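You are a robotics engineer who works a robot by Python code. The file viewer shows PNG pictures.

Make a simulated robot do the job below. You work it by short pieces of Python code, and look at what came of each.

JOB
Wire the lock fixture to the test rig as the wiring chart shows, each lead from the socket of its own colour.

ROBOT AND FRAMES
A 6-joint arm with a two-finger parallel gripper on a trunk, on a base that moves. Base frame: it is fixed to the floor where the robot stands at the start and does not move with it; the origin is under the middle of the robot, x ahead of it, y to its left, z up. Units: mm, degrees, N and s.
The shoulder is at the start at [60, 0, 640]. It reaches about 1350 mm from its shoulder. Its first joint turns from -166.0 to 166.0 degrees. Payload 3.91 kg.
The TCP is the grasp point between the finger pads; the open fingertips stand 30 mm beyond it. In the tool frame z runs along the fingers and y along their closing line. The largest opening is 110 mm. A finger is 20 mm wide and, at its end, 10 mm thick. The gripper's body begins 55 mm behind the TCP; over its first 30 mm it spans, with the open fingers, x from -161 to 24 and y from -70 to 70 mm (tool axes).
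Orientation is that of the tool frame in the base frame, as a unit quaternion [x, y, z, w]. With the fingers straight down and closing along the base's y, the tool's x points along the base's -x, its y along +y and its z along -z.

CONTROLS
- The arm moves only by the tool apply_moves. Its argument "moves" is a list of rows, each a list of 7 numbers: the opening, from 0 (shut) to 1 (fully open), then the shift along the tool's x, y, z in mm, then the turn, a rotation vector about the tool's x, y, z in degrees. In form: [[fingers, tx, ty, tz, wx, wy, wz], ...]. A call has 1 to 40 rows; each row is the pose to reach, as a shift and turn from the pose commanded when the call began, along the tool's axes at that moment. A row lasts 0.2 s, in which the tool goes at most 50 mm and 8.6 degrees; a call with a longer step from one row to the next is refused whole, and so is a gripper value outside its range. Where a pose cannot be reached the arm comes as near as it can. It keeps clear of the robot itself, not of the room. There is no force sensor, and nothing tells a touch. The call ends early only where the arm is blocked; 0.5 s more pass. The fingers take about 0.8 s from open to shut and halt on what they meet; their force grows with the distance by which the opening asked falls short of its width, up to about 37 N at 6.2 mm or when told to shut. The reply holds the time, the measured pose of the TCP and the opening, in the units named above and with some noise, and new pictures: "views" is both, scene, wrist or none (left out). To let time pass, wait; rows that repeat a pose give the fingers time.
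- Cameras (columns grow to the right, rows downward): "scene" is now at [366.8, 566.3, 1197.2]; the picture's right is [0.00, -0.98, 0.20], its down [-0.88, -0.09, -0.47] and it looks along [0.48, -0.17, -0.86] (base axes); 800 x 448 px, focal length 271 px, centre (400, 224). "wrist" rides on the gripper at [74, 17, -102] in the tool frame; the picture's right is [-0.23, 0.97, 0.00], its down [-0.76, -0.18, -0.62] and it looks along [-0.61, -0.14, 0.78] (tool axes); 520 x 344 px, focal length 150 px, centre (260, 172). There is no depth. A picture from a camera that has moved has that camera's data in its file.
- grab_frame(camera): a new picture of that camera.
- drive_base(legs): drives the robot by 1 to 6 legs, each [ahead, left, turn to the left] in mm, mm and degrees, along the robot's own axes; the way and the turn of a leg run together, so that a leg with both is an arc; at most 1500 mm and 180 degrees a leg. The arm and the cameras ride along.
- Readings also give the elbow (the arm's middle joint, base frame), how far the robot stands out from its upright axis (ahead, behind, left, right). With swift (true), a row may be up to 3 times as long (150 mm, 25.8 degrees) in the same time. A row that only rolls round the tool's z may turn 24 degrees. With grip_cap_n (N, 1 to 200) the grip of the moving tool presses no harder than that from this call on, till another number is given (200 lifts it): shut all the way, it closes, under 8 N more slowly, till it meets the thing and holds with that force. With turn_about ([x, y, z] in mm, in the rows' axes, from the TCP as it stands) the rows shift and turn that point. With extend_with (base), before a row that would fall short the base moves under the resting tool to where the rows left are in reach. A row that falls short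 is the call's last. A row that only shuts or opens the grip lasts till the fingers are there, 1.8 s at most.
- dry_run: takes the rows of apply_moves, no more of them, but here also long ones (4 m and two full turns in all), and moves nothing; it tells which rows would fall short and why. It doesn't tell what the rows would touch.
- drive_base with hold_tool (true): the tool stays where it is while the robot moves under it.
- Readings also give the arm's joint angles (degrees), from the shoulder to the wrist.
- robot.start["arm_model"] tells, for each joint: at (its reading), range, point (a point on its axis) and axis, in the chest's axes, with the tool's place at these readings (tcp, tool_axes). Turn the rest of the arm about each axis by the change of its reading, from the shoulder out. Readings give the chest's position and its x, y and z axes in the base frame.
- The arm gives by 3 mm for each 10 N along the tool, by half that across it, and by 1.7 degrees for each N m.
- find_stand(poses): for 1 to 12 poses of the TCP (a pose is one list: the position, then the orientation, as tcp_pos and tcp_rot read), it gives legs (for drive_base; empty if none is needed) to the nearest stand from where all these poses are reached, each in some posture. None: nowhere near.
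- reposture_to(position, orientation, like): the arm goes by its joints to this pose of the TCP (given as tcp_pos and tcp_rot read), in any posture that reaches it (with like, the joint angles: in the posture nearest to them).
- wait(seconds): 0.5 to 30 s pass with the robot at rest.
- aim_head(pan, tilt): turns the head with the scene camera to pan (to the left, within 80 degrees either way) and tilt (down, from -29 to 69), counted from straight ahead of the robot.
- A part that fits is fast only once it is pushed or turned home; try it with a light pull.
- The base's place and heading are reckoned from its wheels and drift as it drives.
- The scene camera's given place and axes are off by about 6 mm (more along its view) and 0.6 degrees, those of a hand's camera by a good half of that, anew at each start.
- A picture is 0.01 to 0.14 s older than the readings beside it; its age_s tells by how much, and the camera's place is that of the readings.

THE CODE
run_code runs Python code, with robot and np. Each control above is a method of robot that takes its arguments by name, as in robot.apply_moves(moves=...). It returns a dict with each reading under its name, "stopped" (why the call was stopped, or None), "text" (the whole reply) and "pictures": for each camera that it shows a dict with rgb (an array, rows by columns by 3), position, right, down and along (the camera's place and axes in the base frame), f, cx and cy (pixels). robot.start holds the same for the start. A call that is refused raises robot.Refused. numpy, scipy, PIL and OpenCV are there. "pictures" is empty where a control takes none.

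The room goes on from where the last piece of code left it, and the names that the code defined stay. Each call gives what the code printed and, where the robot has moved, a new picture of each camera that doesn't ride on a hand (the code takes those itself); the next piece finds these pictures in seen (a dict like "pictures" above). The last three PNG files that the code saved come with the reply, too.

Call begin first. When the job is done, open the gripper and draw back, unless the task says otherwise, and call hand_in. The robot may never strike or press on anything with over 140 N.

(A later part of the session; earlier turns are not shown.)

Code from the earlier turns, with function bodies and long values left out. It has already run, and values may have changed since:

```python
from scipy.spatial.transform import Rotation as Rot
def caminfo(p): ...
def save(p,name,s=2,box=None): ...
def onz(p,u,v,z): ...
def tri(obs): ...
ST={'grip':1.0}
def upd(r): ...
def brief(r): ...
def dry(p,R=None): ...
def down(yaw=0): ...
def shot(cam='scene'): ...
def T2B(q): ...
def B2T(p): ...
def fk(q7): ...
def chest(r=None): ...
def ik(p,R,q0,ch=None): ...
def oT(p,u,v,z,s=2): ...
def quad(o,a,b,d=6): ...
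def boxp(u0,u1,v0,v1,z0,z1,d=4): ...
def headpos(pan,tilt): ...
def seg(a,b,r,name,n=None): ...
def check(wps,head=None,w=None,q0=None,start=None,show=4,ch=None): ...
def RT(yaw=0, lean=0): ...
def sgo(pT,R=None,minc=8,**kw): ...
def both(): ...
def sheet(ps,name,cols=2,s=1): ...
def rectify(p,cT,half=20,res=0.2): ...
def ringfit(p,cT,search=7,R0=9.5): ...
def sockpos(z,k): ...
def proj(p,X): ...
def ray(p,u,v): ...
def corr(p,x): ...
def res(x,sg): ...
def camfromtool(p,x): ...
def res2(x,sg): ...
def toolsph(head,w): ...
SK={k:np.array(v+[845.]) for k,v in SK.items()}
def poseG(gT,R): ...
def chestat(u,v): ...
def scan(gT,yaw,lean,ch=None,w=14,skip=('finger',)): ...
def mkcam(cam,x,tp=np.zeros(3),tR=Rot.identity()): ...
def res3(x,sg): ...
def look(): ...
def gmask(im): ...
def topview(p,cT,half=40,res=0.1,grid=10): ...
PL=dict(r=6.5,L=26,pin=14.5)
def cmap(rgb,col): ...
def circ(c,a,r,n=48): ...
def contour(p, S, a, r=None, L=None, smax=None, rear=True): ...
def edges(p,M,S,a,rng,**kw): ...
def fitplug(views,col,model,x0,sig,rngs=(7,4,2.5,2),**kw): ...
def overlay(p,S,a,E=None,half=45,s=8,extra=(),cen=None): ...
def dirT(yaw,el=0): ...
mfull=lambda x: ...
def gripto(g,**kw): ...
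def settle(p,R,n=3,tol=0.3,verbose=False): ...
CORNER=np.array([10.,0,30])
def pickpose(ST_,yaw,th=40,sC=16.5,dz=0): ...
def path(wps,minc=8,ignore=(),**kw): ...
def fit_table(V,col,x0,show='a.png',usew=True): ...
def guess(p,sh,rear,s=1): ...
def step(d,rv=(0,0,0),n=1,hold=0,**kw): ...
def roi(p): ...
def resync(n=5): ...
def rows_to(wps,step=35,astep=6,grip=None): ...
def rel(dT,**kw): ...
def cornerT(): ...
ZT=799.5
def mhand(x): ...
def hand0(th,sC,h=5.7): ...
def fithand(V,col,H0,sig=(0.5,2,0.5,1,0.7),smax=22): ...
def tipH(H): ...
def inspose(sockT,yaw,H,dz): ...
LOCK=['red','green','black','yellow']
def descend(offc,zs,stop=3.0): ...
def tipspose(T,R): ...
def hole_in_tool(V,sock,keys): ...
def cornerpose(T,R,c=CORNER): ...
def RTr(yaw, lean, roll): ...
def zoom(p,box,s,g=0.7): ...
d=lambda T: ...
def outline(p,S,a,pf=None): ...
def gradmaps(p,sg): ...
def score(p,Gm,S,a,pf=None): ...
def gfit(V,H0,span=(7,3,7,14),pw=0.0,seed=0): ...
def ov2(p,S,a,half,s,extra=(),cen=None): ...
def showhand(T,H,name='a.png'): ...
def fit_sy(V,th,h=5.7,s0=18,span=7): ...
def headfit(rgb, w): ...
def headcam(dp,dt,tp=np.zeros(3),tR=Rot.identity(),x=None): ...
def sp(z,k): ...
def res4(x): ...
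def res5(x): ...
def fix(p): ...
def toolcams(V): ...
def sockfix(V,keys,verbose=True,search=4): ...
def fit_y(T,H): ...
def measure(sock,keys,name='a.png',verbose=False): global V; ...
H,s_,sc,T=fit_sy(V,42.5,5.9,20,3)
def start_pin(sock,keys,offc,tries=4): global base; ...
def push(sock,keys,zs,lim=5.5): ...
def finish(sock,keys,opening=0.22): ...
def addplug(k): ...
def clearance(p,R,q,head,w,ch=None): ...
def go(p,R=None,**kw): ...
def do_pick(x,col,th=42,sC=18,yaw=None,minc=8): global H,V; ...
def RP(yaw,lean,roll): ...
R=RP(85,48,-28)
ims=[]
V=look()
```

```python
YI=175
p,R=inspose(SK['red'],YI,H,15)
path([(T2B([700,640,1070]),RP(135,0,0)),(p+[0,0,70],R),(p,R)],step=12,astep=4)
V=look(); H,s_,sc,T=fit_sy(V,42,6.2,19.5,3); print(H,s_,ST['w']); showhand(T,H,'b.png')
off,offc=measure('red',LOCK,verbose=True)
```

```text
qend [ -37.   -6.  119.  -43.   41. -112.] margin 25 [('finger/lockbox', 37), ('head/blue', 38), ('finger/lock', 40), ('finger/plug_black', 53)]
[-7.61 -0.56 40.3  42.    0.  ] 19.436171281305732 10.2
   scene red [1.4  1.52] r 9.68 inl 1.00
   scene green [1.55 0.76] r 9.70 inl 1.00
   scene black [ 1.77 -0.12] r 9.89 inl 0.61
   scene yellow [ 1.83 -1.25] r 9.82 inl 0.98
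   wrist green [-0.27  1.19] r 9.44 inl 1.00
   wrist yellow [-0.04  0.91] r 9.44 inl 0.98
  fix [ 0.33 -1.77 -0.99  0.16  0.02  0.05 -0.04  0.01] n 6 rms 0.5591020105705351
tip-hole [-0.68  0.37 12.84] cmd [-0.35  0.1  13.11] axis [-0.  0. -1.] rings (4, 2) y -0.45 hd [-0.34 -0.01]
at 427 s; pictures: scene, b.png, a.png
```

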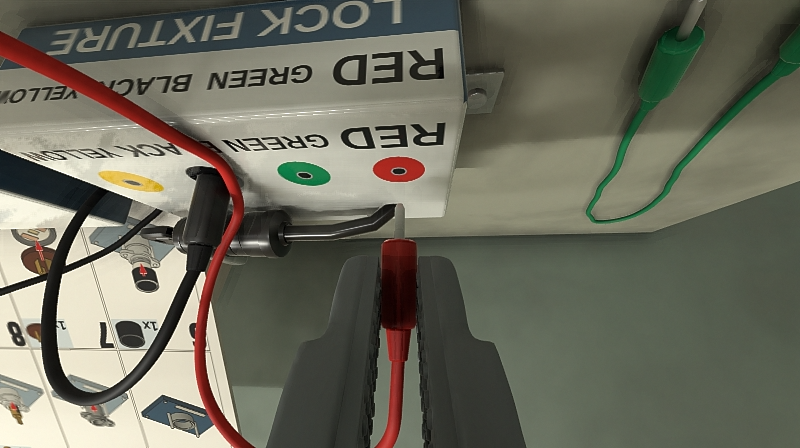

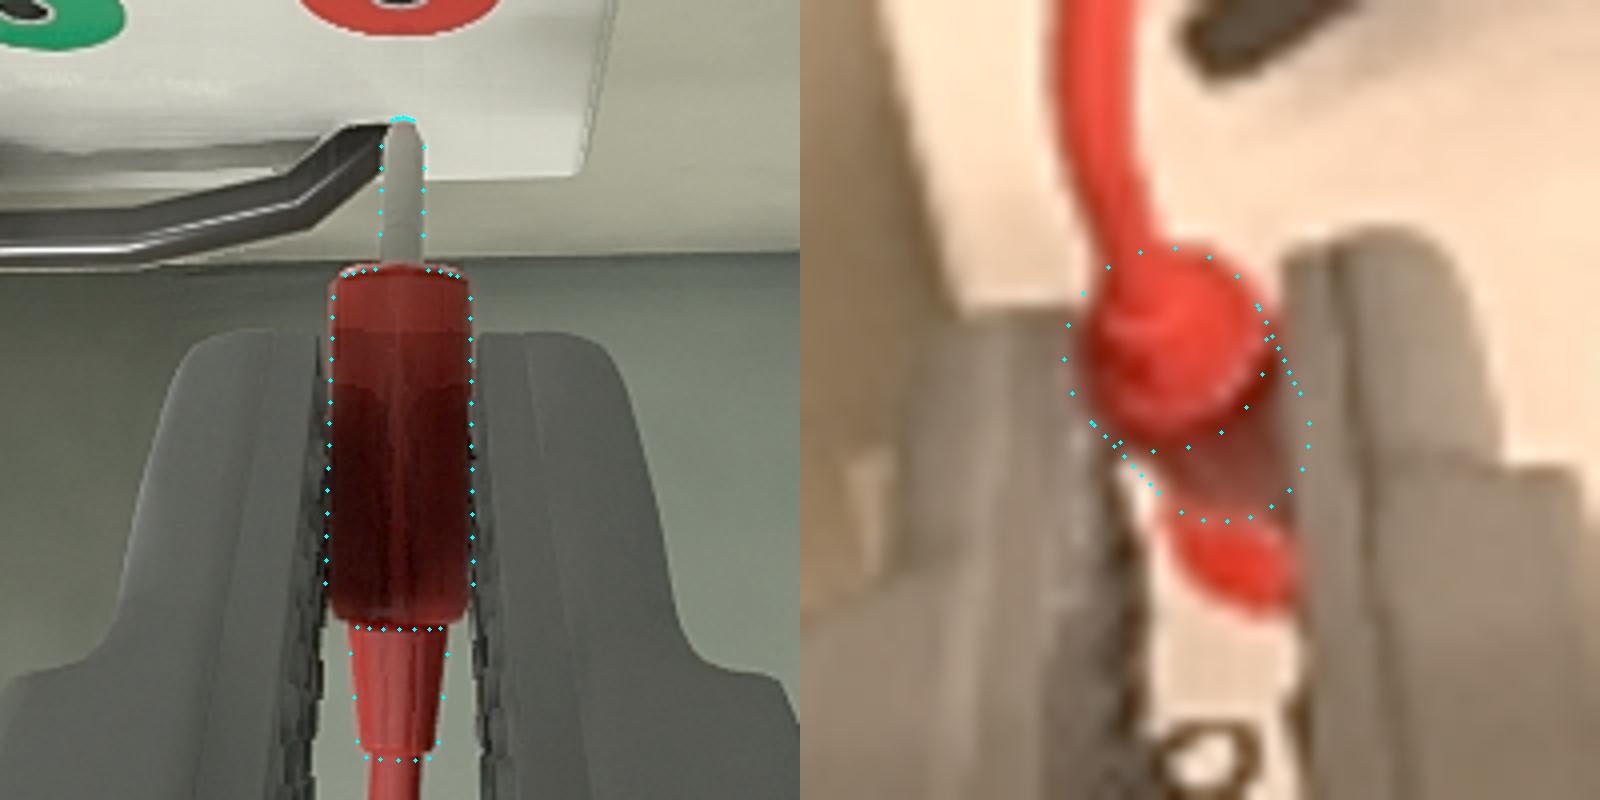

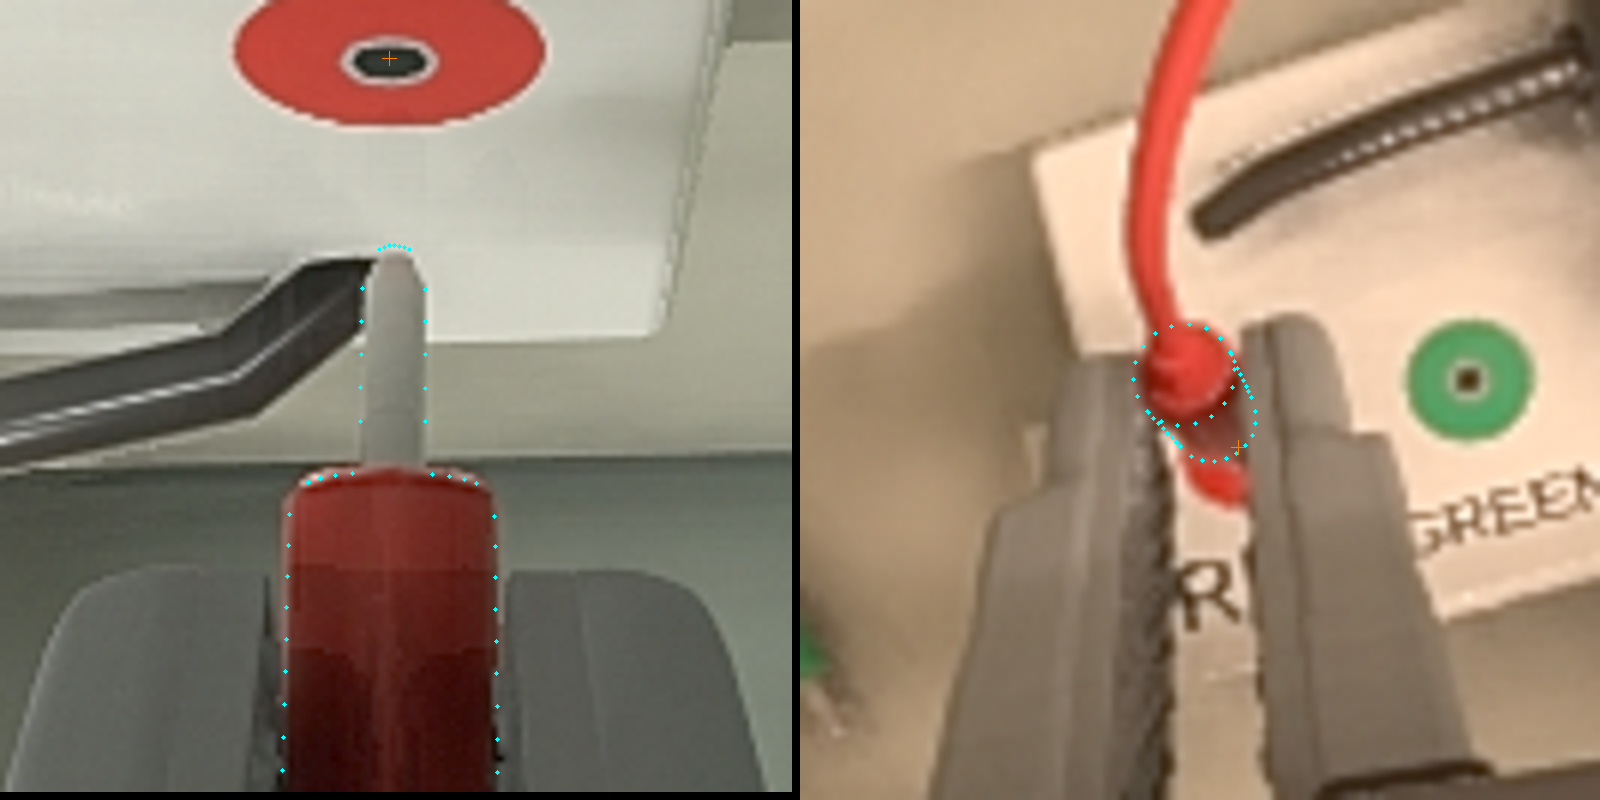

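```python
H,s_,sc,T=fit_sy(V,42,5.7,19.5,2); print(H)
off,offc=measure('red',LOCK,None)
ok=start_pin('red',LOCK,offc); print(ok)
```

```text
[-7.19 -0.56 40.57 42.    0.  ]
tip-hole [-0.18  0.32 12.92] cmd [ 0.16  0.05 13.19] axis [-0.  0. -1.] rings (4, 2) y -0.45 hd [-0.34 -0.01]
tip-hole [-0.4   1.02  2.22] cmd [0.27 0.39 2.46] axis [-0.  0. -1.] rings (3, 2) y -0.45 hd [-0.34  0.03]
err [ 0.29  0.47 -1.42] tip-hole [ 0.58 -0.02 -3.8 ] cmd [ 0.48 -0.18 -3.3 ] axis [ 0.  0. -1.] rings (3, 2) y -0.35 hd [-0.35  0.04]
True
at 431 s; pictures: scene, a.png
```

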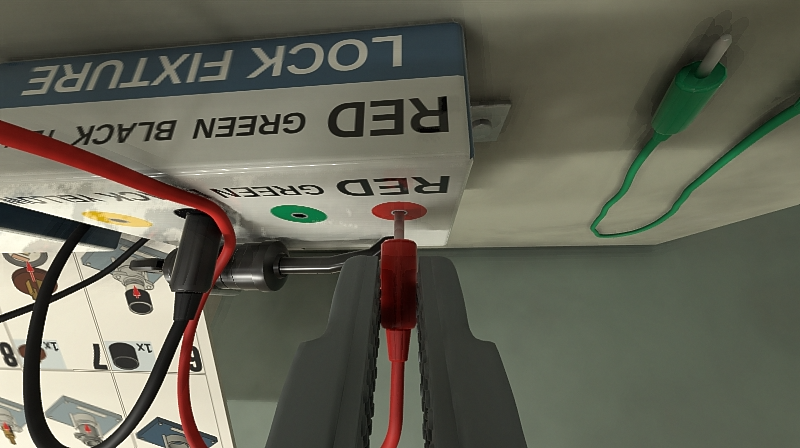

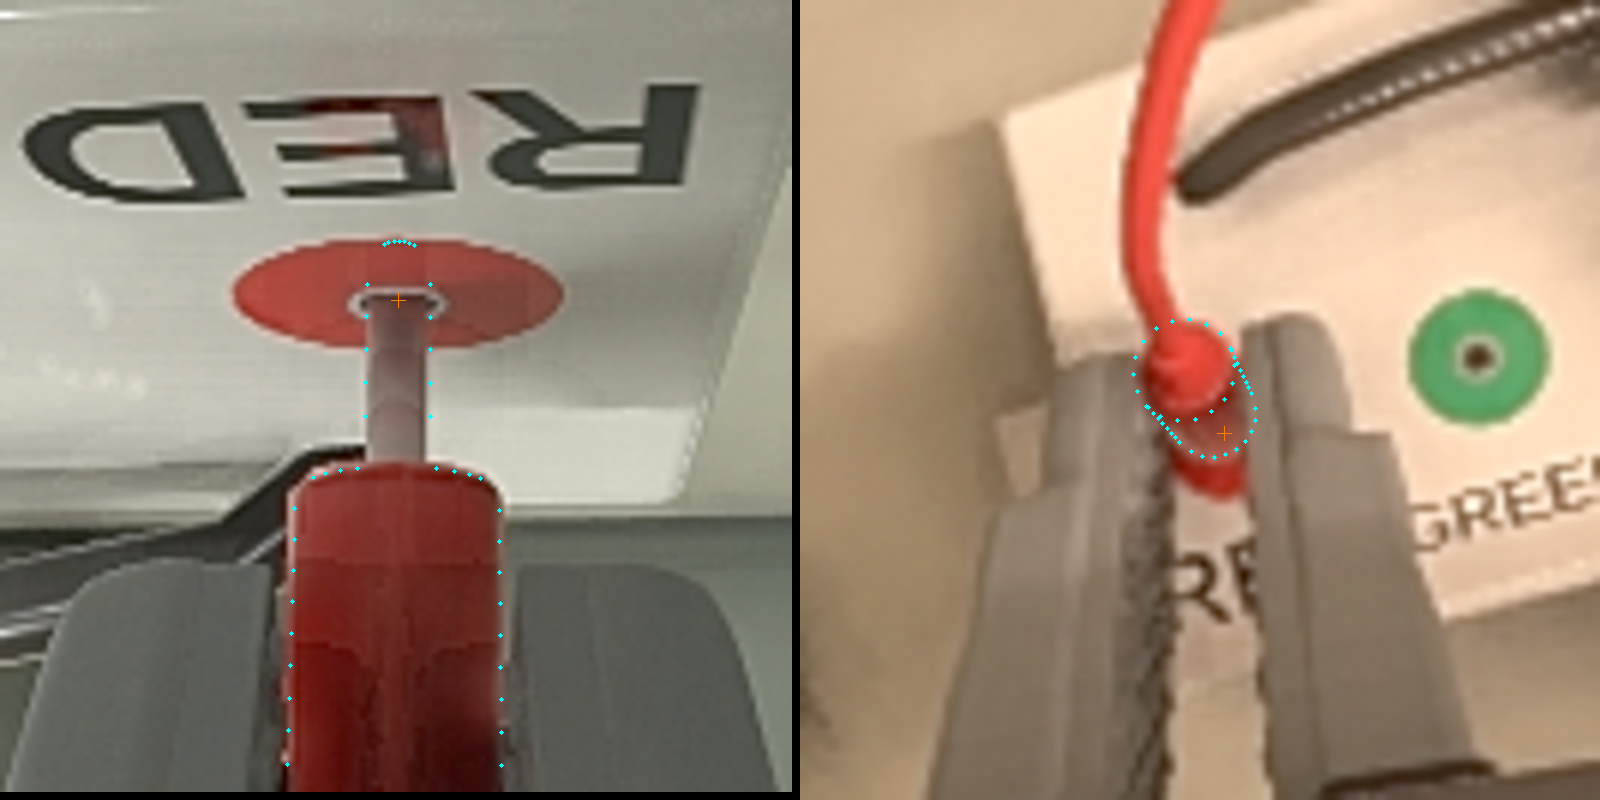

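```python
push('red',LOCK,(-8,-13,-17,-19.5,-21))
finish('red',LOCK); addplug('red')
go(ST['cp']+ST['cR'].apply([0,0,-25])+[0,0,8],step=10)
go(ST['cp']+ST['cR'].apply([0,0,-30])+[0,0,50],step=20)
V=look(); save(V[0],'b.png',1.5)
path([(T2B([650,630,1010]),RT(178,-15)),(T2B([560,610,960]),RT(180,15))],step=20)
V=look(); save(V[1],'c.png',2)
```

```text
z -8 err [ 0.68 -0.39  0.28] tip-hole [ 0.44  0.29 -6.72] cmd [ 0.2   0.43 -6.78] axis [ 0.01 -0.   -1.  ] rings (0, 2) y -0.30 hd [-0.26  0.34]
z -13 err [-0.79 -0.1   1.58] tip-hole [ 0.1   0.25 -9.86] cmd [  0.38   0.28 -10.37] axis [ 0.01  0.   -1.  ] rings (2, 2) y -0.20 hd [-0.42 -0.05]
z -17 err [-0.79 -0.1   1.28] tip-hole [  0.18   0.22 -14.33] cmd [  0.42   0.29 -14.7 ] axis [ 0.01  0.   -1.  ] rings (2, 2) y -0.20 hd [-0.43 -0.03]
z -19.5 err [-0.89 -0.08  3.48] tip-hole [  0.13   0.21 -14.41] cmd [  0.45   0.24 -15.62] axis [ 0.01  0.   -1.  ] rings (2, 2) y -0.20 hd [-0.42 -0.03]
z -21 err [-1.09 -0.06  4.88] tip-hole [  0.2    0.2  -14.47] cmd [  0.58   0.22 -16.14] axis [ 0.02 -0.   -1.  ] rings (2, 2) y -0.20 hd [-0.42 -0.01]
pull [-0.49 -0.14 -2.82] tip-hole [  0.07   0.22 -14.4 ] cmd [  0.21   0.27 -13.42] axis [-0.  0. -1.] rings (2, 2) y -0.20 hd [-0.43 -0.02]
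press [-0.8  -0.2   2.48] tip-hole [  0.09   0.27 -14.43] cmd [  0.37   0.34 -15.3 ] axis [ 0.01  0.   -1.  ] rings (2, 2) y -0.25 hd [-0.42 -0.01]
qend [ -33.   -8.  110.    8.   90. -147.] margin 25 [('body/chart', 66), ('wrist/chart', 88), ('finger/plug_red', 92), ('wcam/chart', 95)]
at 447 s; pictures: scene, a.png, b.png, c.png
```

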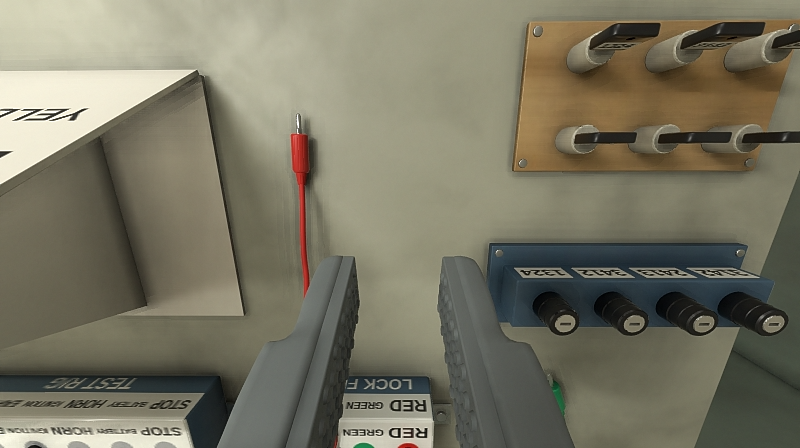

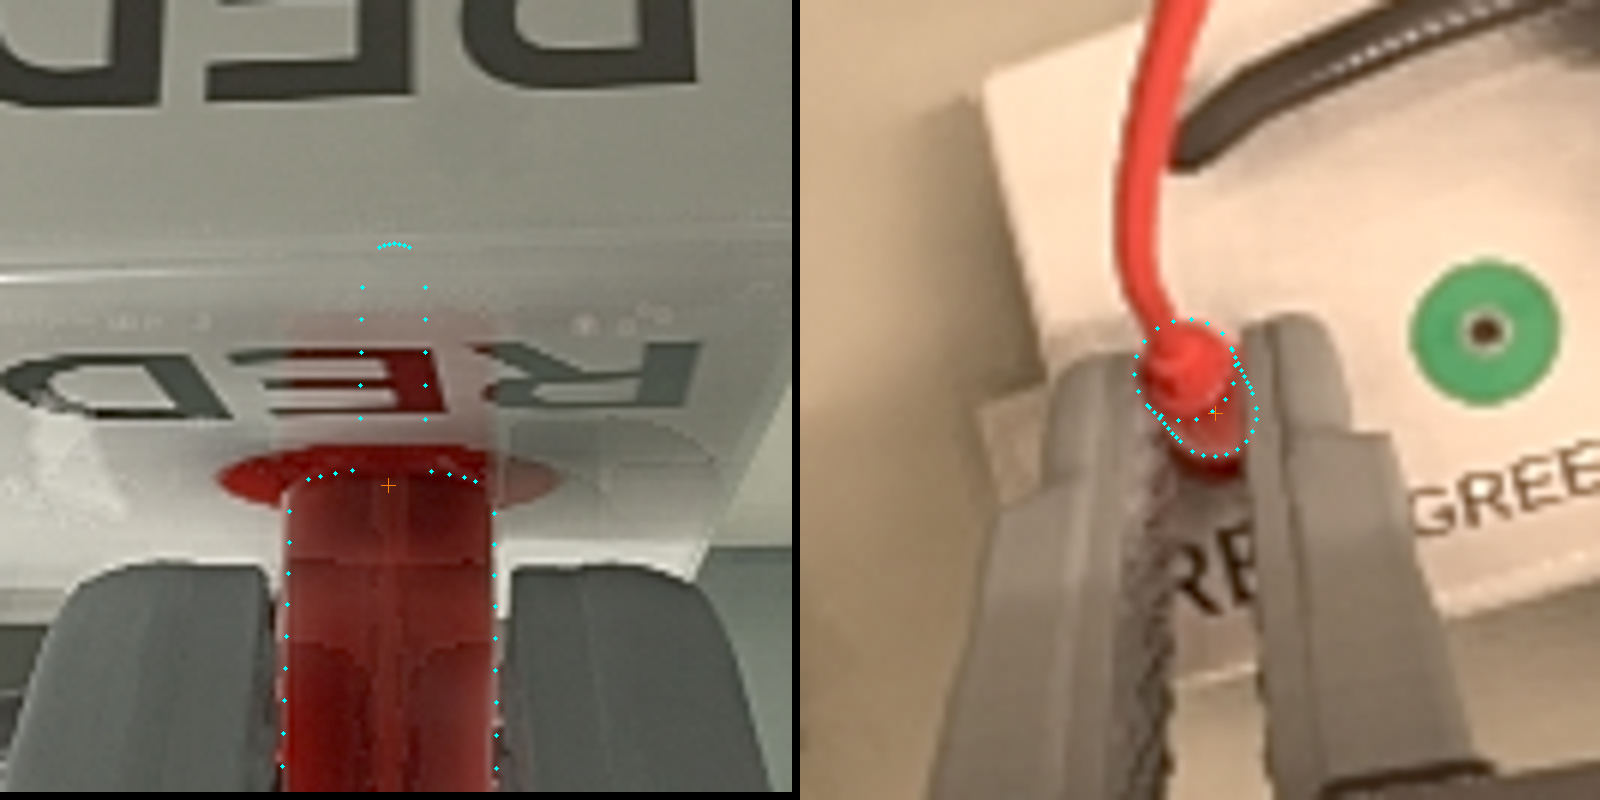

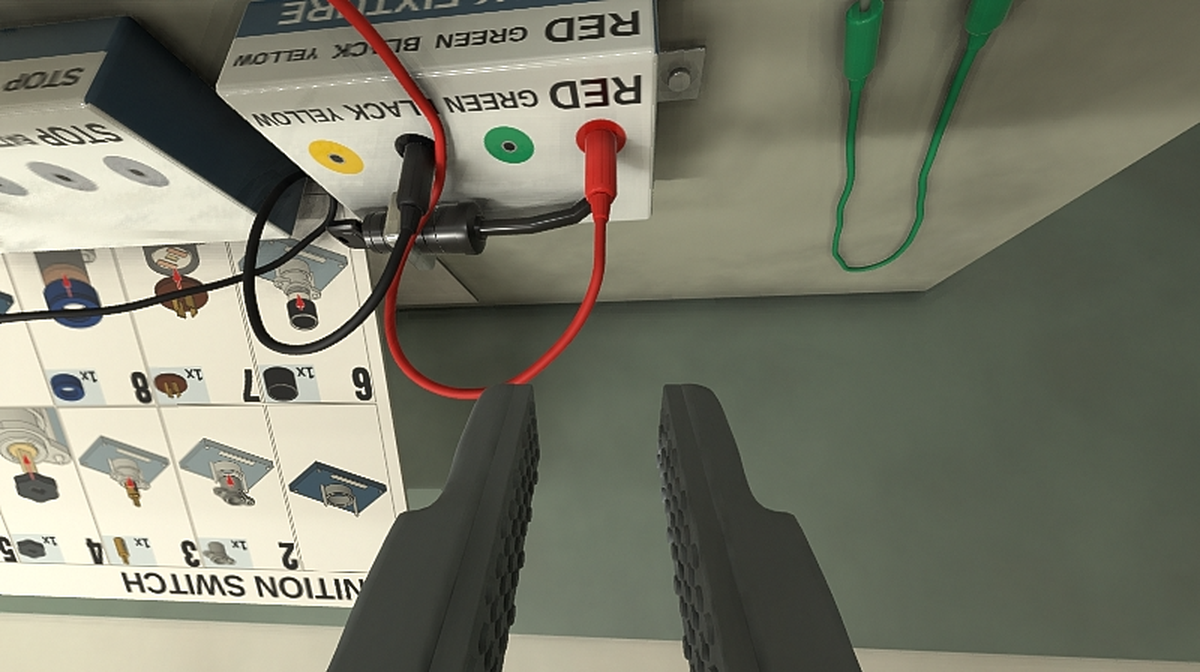

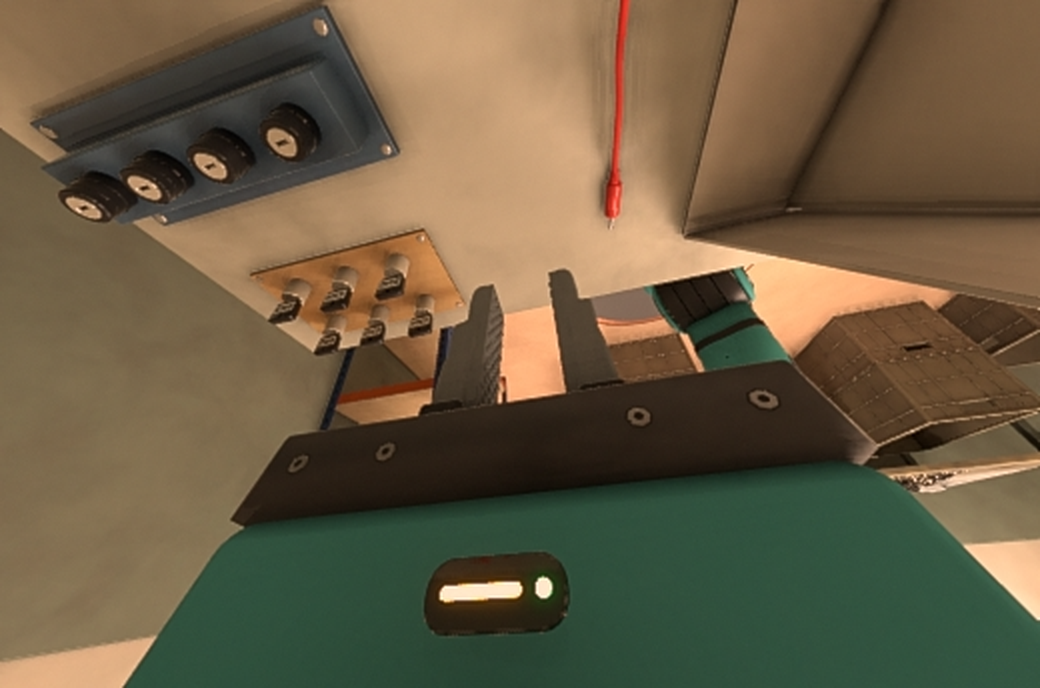

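```python
r2=fit_table(V,'red',guess(V[0],(300,135),(301,170)),'b.png')
g=np.array([r2[0]+17,r2[1],805])
for yaw in (180,190,200,210):
    for lean in (5,25,44): print(yaw,lean,scan(g,yaw,lean,w=26))
```

```text
plug [500.62 536.93 177.48 804.61] 68 68 0.11
180 5 q[-31, -15, 130, 3, 70, -150] m17 body/chart -6 wrist/chart 17 wcam/chart 32 fore/chart 34
180 25 q[-26, -8, 125, 11, 85, -157] m15 body/chart -5 fore/chart 0 wrist/chart 14 head/chart 33
180 44 q[-23, 0, 123, 16, 99, -160] m12 fore/chart -23 head/chart 19 wcam/lockbox 30 body/chart 31
190 5 q[-31, -15, 130, 2, 70, -159] m13 body/chart -8 wrist/chart 18 fore/chart 36 head/chart 38
190 25 q[-28, -7, 125, 7, 86, -164] m8 body/chart 3 fore/chart 13 head/chart 26 wrist/chart 26
190 44 q[-26, 1, 122, 11, 100, -166] m6 fore/chart -1 head/chart 19 wcam/lockbox 26 wcam/table 33
200 5 q[-32, -15, 130, 1, 70, -169] m3 body/chart -3 wrist/chart 20 head/chart 27 fore/chart 38
200 25 q[-30, -7, 125, 4, 87, -171] m1 body/chart 12 head/chart 18 fore/chart 28 wrist/chart 36
200 44 q[-29, 1, 121, 6, 101, -172] m-0 head/chart 19 fore/chart 20 wcam/lockbox 27 wcam/table 33
210 5 q[-32, -15, 130, 0, 70, -178] m-6 body/chart -6 head/chart 18 wrist/chart 21 fore/chart 40
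210 25 q[-32, -6, 124, 1, 87, -178] m-6 head/chart 11 body/chart 21 fore/chart 42 wrist/chart 45
210 44 q[-31, 2, 121, 1, 102, -179] m-7 head/chart 22 wcam/lockbox 32 wcam/table 33 fore/chart 41
at 447 s; pictures: b.png
```

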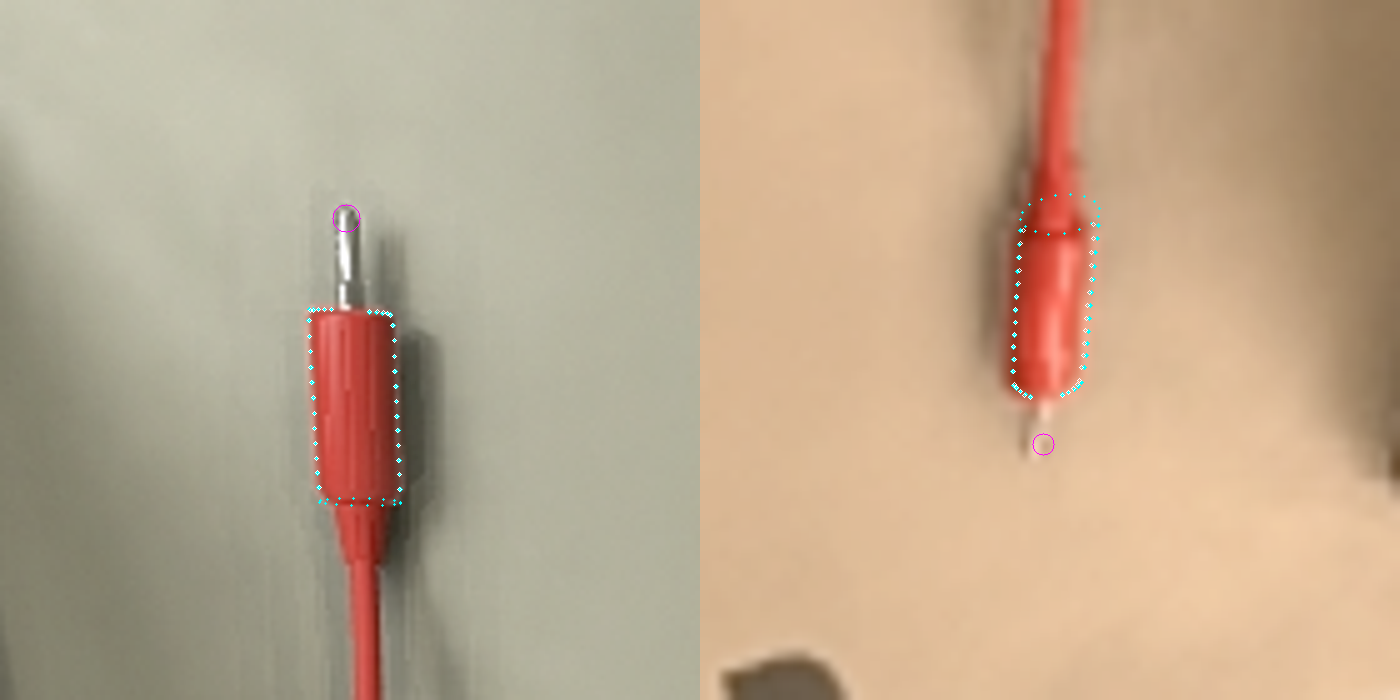

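```python
gripto(0.82)
R=RT(182,20)
path([cornerpose([520,570,850],R),cornerpose([520,568,806],R)],ignore=(('finger','table'),),step=15)
go(*cornerpose([520,568,800.6],R),step=3,blend=0); print(cornerT())
V=look(); save(V[0],'a.png',1.5)
for gg in (0.7,0.58,0.46,0.34): gripto(gg)
path([cornerpose([516,612,800.6],R)],ignore=(('finger','table'),),step=4,blend=0.1); print(cornerT())
V=look()
```

```text
qend [ -31.   -8.  125.   10.   81. -154.] margin 18 [('body/chart', 25), ('finger/chart', 36), ('fore/chart', 36), ('wrist/chart', 44)]
[519.86 568.52 799.69]
qend [ -35.   -6.  123.   11.   80. -150.] margin 20 [('body/keys', 41), ('body/chart', 47), ('body/blue', 49), ('fore/chart', 54)]
[514.78 611.22 800.59]
at 459 s; pictures: scene, a.png
```

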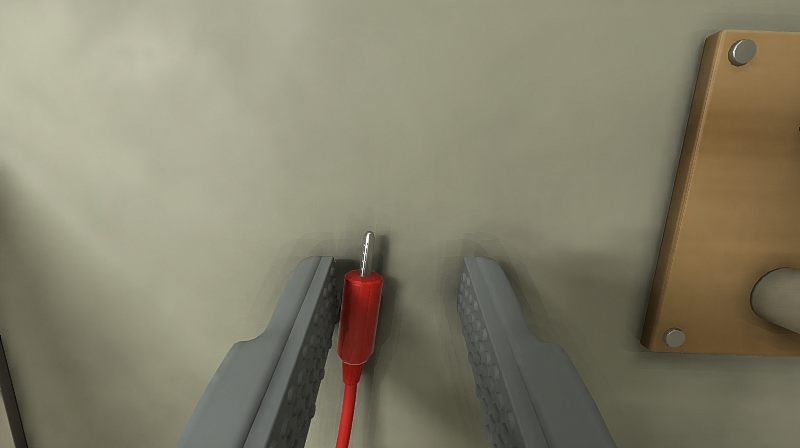

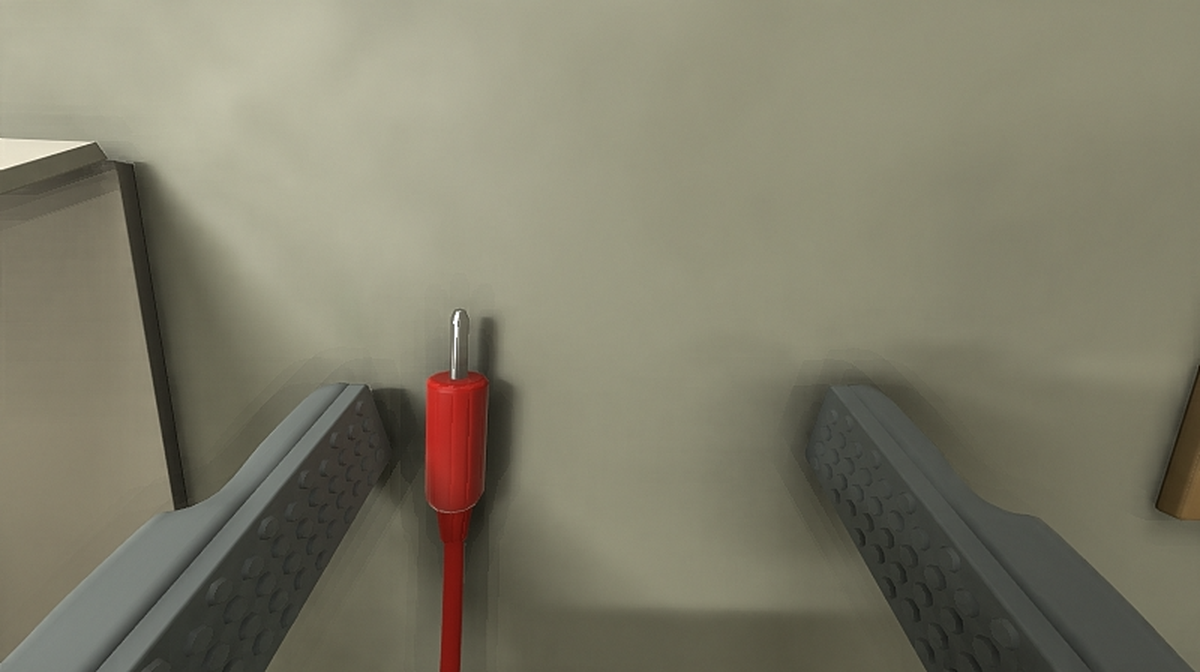

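```python
r2=fit_table(V,'red',guess(V[0],(364,278),(355,358)),None)
R=RT(178,48)
path([cornerpose([r2[0]+16,612,800.6],R)],ignore=(('finger','table'),),step=4,astep=3,blend=0.1); print(cornerT())
V=look(); r2=fit_table(V,'red',r2,'b.png')
```

```text
plug [503.92 600.51 174.21 805.44] 68 68 0.22
qend [ -29.    4.  119.   23.   99. -154.] margin 16 [('body/blue', 22), ('wcam/table', 23), ('fore/chart', 24), ('wcam/lockbox', 25)]
[520.56 612.2  799.88]
plug [504.69 600.92 175.1  805.43] 66 56 0.3
at 463 s; pictures: scene, b.png
```

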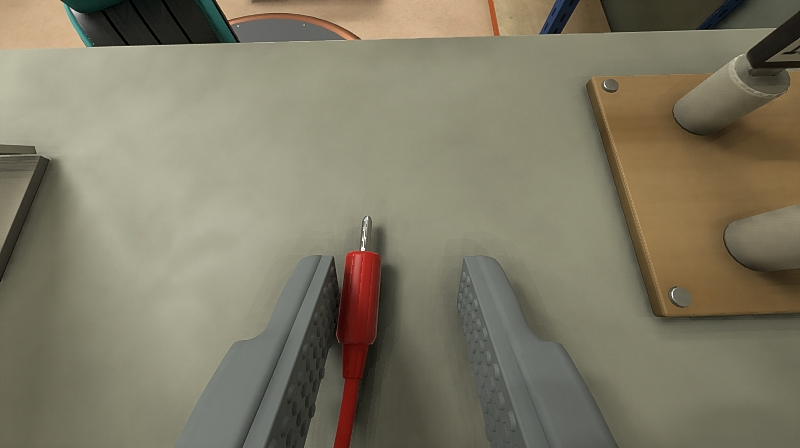

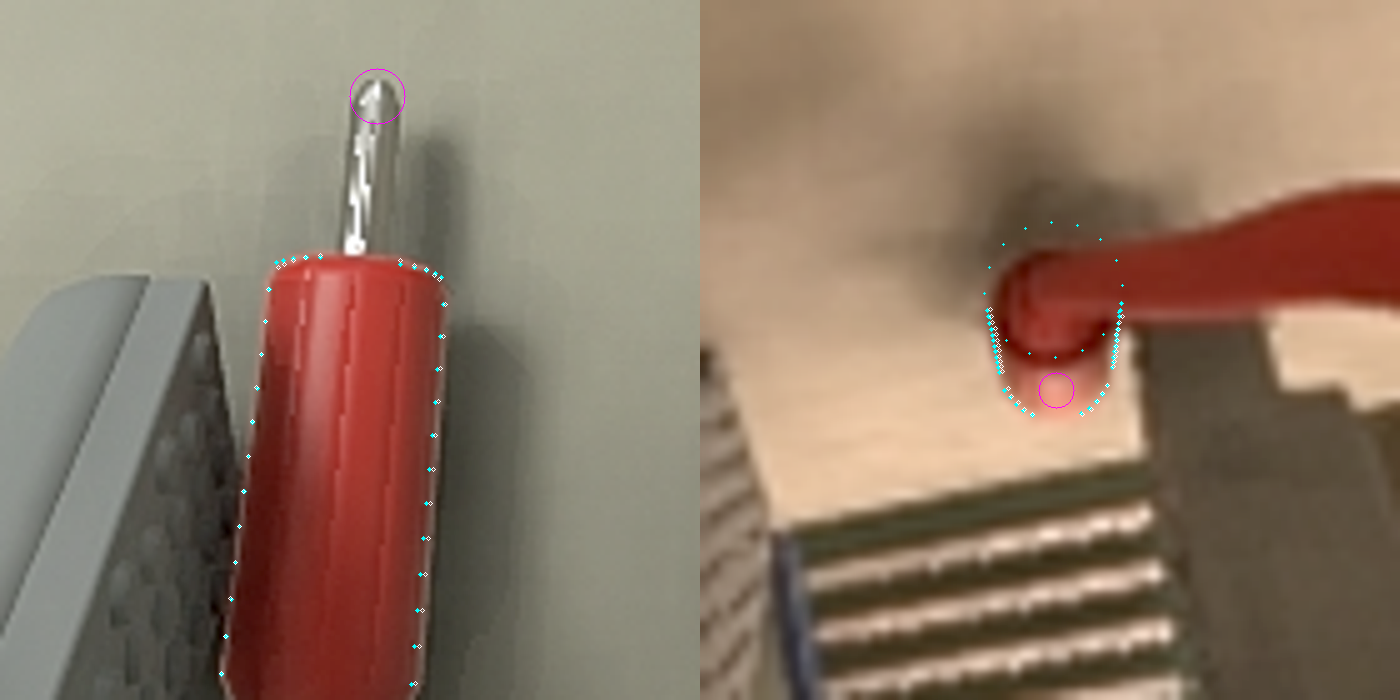

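```python
gripto(0.24)
go(*cornerpose([r2[0]+14,609,ZT-0.2],R),blend=0); print(cornerT())
gripto(0.0); print(ST['w'])
path([cornerpose([535,609,835],RT(178,38))],ignore=(('finger','table'),),step=8)
V=look()
for th in (36,39,42,45):
    for h in (5.7,6.7): print(th,h,fit_sy(V,th,h,14,4)[:3])
H,s_,sc,T=fit_sy(V,42,5.9,14,4); showhand(T,H)
```

```text
[519.09 609.22 799.52]
10.9
qend [ -29.    0.  117.   19.   96. -152.] margin 17 [('fore/chart', 27), ('body/blue', 28), ('wcam/lockbox', 31), ('wcam/plug_red', 49)]
36 5.7 (array([-1.8 , -0.68, 36.55, 36.  ,  0.  ]), np.float64(12.232566060684622), np.float64(35.91311769347663))
36 6.7 (array([-2.44, -0.65, 35.73, 36.  ,  0.  ]), np.float64(11.949933242797853), np.float64(36.625803009051516))
39 5.7 (array([-2.16, -0.67, 35.96, 39.  ,  0.  ]), np.float64(12.288876293227078), np.float64(36.42944479984015))
39 6.7 (array([-2.9 , -0.68, 35.29, 39.  ,  0.  ]), np.float64(12.228817286901172), np.float64(36.22954895721247))
42 5.7 (array([-2.69, -0.67, 35.57, 42.  ,  0.  ]), np.float64(12.631332041509442), np.float64(34.507952113284915))
42 6.7 (array([-3.39, -0.69, 34.86, 42.  ,  0.  ]), np.float64(12.574427795410156), np.float64(34.9281943100755))
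45 5.7 (array([-3.39, -0.68, 35.33, 45.  ,  0.  ]), np.float64(13.239827913045884), np.float64(33.42138215857876))
45 6.7 (array([-3.93, -0.68, 34.46, 45.  ,  0.  ]), np.float64(13.00157470703125), np.float64(33.58939069612672))
at 467 s; pictures: scene, a.png
```

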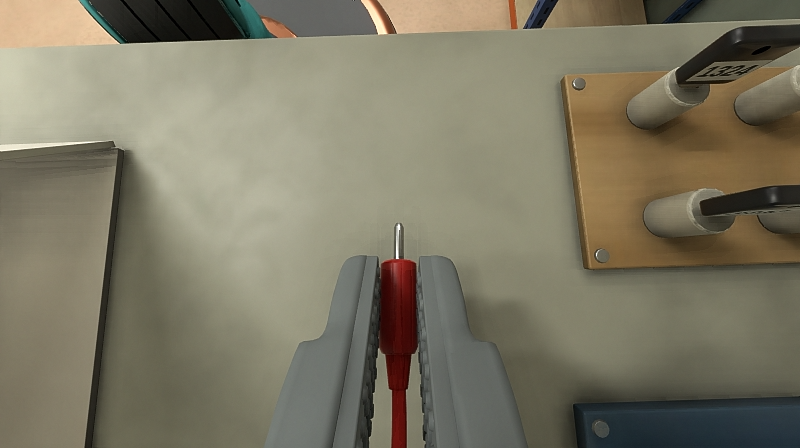

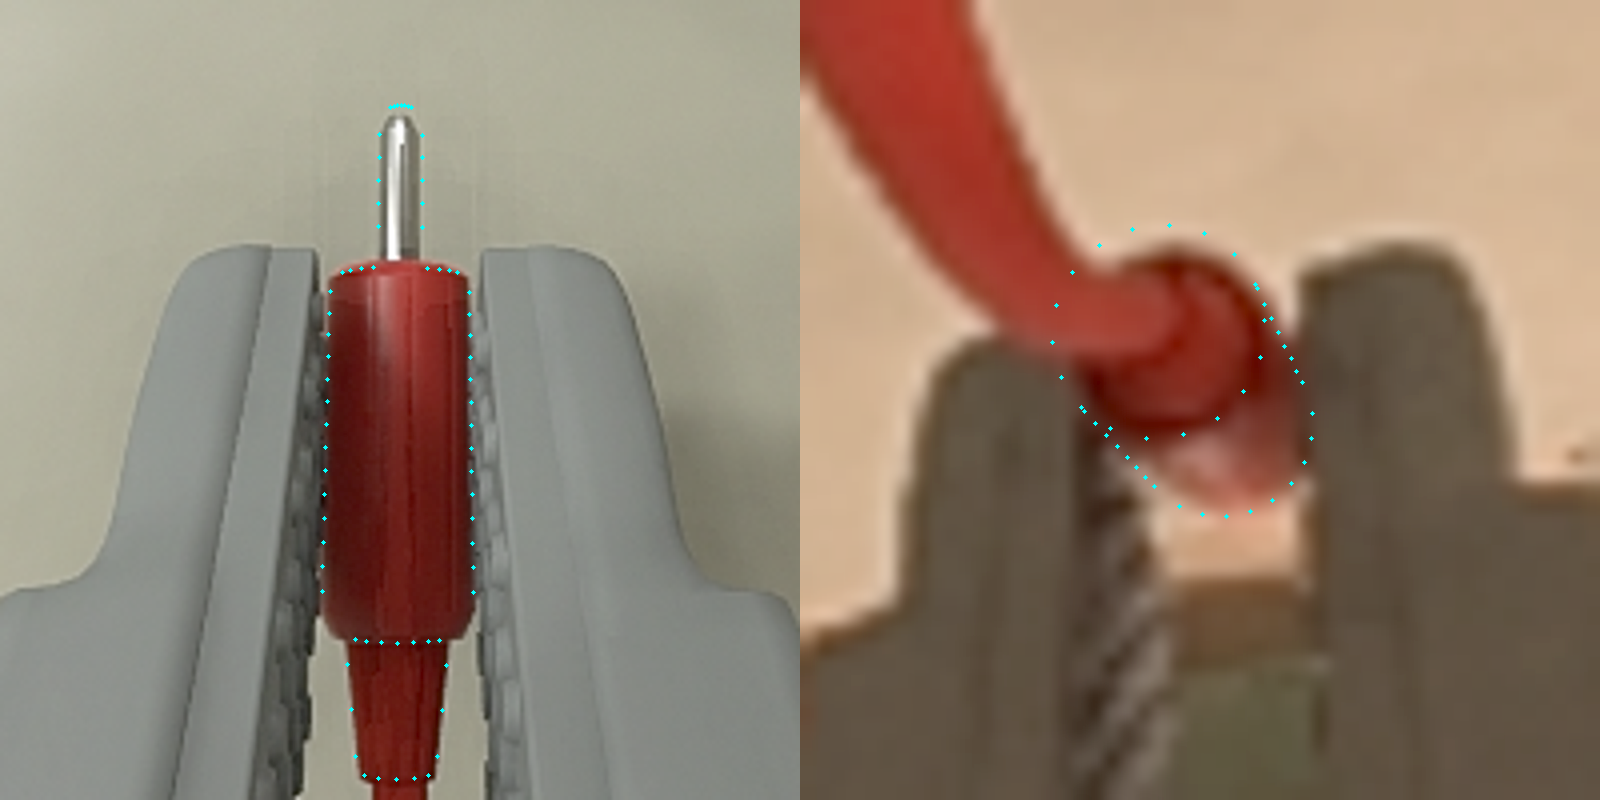

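```python
import inspect
V=look()
save(V[0]['rgb'],'s.png') if False else None
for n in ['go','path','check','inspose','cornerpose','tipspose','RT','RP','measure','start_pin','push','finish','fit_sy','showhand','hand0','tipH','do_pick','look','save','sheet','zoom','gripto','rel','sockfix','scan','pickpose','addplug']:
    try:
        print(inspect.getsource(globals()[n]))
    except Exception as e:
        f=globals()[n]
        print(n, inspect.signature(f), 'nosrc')
print(ST)
```

```text
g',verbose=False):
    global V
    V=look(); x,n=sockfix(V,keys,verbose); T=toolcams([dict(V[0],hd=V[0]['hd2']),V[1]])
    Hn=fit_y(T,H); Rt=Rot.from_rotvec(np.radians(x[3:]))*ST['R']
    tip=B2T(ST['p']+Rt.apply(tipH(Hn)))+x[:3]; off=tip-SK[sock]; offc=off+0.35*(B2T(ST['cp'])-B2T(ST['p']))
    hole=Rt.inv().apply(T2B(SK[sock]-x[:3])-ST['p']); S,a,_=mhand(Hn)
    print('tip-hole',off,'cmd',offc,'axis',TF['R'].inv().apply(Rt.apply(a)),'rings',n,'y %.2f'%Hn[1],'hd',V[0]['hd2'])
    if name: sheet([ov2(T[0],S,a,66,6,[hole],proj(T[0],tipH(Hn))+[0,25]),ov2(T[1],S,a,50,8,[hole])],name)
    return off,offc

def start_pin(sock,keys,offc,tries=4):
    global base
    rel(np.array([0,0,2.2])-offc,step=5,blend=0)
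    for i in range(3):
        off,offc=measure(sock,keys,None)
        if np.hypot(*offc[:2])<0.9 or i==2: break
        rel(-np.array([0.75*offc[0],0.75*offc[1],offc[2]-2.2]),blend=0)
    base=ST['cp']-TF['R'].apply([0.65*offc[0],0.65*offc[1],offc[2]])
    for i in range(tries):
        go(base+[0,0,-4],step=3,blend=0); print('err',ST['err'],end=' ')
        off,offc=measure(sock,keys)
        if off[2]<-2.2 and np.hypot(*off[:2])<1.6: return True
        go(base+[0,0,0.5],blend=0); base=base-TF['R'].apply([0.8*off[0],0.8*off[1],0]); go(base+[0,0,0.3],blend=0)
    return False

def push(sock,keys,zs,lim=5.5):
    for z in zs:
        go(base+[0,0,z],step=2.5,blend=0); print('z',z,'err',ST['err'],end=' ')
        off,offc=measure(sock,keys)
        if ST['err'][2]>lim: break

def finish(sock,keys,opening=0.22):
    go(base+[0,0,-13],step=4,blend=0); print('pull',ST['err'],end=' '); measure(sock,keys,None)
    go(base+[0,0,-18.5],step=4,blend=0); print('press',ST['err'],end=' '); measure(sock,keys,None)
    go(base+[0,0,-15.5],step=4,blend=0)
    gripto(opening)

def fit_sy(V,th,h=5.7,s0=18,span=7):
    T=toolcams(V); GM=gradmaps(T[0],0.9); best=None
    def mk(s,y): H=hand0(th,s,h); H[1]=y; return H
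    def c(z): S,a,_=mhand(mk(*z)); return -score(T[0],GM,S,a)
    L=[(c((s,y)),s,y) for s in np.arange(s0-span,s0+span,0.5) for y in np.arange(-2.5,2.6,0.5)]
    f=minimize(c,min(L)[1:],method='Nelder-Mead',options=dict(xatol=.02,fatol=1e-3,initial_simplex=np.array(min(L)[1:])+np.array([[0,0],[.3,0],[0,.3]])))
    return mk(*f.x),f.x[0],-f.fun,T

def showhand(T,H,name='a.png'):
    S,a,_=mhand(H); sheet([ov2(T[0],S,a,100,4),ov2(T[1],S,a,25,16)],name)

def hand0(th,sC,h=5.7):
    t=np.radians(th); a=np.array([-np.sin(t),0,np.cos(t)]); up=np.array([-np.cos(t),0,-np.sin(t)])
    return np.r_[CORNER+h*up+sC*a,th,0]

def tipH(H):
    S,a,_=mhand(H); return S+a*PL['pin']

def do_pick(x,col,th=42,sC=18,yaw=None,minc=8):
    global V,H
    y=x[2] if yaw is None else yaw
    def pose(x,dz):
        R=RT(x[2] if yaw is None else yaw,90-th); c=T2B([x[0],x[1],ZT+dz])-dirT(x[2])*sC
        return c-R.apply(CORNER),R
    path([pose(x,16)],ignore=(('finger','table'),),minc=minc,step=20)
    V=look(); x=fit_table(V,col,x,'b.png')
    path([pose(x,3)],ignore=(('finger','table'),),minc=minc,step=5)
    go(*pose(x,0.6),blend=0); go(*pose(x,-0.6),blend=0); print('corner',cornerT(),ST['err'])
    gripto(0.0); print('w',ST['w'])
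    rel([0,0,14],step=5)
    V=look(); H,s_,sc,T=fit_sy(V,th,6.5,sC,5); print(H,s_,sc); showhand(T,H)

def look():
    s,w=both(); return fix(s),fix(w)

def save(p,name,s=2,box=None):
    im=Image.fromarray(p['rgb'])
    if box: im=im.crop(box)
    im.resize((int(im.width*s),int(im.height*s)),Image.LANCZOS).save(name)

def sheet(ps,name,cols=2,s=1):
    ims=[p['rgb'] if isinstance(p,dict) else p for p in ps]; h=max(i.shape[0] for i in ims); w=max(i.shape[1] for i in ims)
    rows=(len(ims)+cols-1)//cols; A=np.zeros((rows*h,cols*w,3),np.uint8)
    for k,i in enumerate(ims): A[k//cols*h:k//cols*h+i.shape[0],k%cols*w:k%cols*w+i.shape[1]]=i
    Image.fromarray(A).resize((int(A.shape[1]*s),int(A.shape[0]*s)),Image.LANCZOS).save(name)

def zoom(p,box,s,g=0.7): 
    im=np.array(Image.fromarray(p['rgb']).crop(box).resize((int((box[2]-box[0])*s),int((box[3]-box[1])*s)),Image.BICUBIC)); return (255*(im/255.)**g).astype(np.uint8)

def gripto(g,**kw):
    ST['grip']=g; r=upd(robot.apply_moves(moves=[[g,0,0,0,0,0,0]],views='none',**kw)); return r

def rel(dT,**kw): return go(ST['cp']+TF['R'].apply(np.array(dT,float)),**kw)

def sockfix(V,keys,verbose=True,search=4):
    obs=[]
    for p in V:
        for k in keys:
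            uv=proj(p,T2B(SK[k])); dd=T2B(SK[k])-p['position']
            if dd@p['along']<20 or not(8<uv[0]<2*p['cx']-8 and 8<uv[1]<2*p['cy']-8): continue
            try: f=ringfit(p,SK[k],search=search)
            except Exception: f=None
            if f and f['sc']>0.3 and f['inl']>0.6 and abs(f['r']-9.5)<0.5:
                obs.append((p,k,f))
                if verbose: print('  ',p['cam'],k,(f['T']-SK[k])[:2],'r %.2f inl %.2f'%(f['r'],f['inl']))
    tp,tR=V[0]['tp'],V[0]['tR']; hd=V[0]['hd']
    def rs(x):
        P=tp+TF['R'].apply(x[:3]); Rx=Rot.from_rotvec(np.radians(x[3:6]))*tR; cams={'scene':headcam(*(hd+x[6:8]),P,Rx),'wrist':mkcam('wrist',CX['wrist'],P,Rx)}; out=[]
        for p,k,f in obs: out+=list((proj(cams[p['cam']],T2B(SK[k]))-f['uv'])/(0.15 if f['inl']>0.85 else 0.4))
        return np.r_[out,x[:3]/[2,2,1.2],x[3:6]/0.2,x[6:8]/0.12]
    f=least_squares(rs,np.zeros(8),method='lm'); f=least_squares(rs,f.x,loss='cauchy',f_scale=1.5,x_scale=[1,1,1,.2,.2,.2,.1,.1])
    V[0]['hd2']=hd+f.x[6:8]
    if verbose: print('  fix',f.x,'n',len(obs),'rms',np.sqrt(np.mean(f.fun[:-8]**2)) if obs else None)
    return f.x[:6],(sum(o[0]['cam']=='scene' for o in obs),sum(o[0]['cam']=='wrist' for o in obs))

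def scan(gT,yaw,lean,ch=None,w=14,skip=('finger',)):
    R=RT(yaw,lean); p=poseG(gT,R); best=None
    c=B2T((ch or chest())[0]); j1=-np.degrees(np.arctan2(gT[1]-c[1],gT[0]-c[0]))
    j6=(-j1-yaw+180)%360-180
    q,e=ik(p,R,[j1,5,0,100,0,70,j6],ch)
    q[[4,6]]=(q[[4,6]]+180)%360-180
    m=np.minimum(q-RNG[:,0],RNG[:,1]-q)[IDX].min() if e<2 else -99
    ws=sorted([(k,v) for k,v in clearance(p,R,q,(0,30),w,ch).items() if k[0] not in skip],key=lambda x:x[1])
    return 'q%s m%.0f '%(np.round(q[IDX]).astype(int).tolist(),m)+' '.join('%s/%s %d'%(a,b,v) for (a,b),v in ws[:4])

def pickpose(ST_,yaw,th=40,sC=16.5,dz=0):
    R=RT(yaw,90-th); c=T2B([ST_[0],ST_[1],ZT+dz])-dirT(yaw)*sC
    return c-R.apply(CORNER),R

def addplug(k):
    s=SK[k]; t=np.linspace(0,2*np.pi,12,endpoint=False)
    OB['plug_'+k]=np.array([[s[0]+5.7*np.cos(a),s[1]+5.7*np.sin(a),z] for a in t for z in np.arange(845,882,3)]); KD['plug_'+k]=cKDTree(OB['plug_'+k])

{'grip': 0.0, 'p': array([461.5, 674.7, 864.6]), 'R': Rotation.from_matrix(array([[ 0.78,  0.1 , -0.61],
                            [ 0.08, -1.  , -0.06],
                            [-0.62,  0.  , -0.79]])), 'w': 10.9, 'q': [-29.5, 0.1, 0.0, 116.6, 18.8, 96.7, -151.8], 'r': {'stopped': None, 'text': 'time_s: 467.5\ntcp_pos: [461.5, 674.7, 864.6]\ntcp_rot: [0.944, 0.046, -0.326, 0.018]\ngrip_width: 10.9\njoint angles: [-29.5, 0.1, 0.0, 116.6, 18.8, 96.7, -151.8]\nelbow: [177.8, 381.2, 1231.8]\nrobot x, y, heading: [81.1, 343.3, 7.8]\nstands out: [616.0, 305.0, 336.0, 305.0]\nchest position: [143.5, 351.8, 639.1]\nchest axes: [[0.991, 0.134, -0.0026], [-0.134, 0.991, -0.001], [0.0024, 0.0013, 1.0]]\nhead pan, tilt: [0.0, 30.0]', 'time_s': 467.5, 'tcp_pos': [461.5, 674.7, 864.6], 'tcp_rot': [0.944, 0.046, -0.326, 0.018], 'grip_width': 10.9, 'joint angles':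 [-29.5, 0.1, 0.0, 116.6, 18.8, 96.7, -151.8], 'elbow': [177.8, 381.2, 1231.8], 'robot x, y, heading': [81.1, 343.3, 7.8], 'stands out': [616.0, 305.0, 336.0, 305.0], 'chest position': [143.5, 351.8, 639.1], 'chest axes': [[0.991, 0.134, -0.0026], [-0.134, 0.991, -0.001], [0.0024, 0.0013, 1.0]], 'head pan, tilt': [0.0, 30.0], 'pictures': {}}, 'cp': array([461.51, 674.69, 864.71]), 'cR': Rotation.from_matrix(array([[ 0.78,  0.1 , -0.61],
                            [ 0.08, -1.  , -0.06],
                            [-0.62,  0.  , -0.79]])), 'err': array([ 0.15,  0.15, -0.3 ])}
at 467 s; pictures: scene
```

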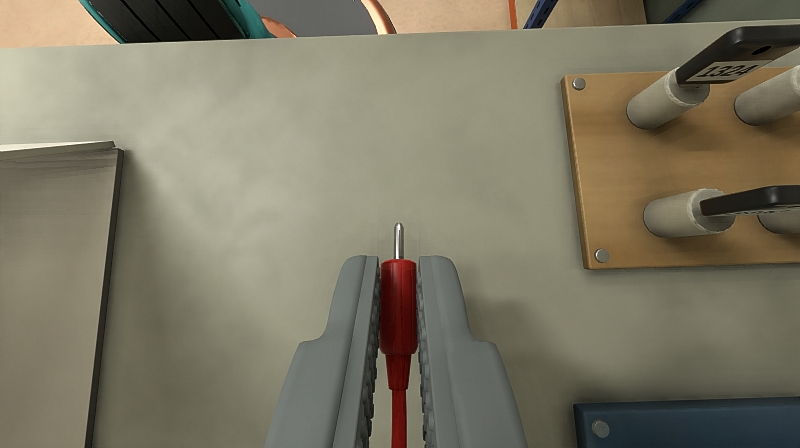

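```python
print(CORNER,PL,H)
save(V[1],'w.png',2)
```

```text
[10.  0. 30.] {'r': 5.75, 'L': 27, 'pin': 14.6} [-2.88 -0.68 35.48 42.    0.  ]
at 467 s; pictures: w.png
```

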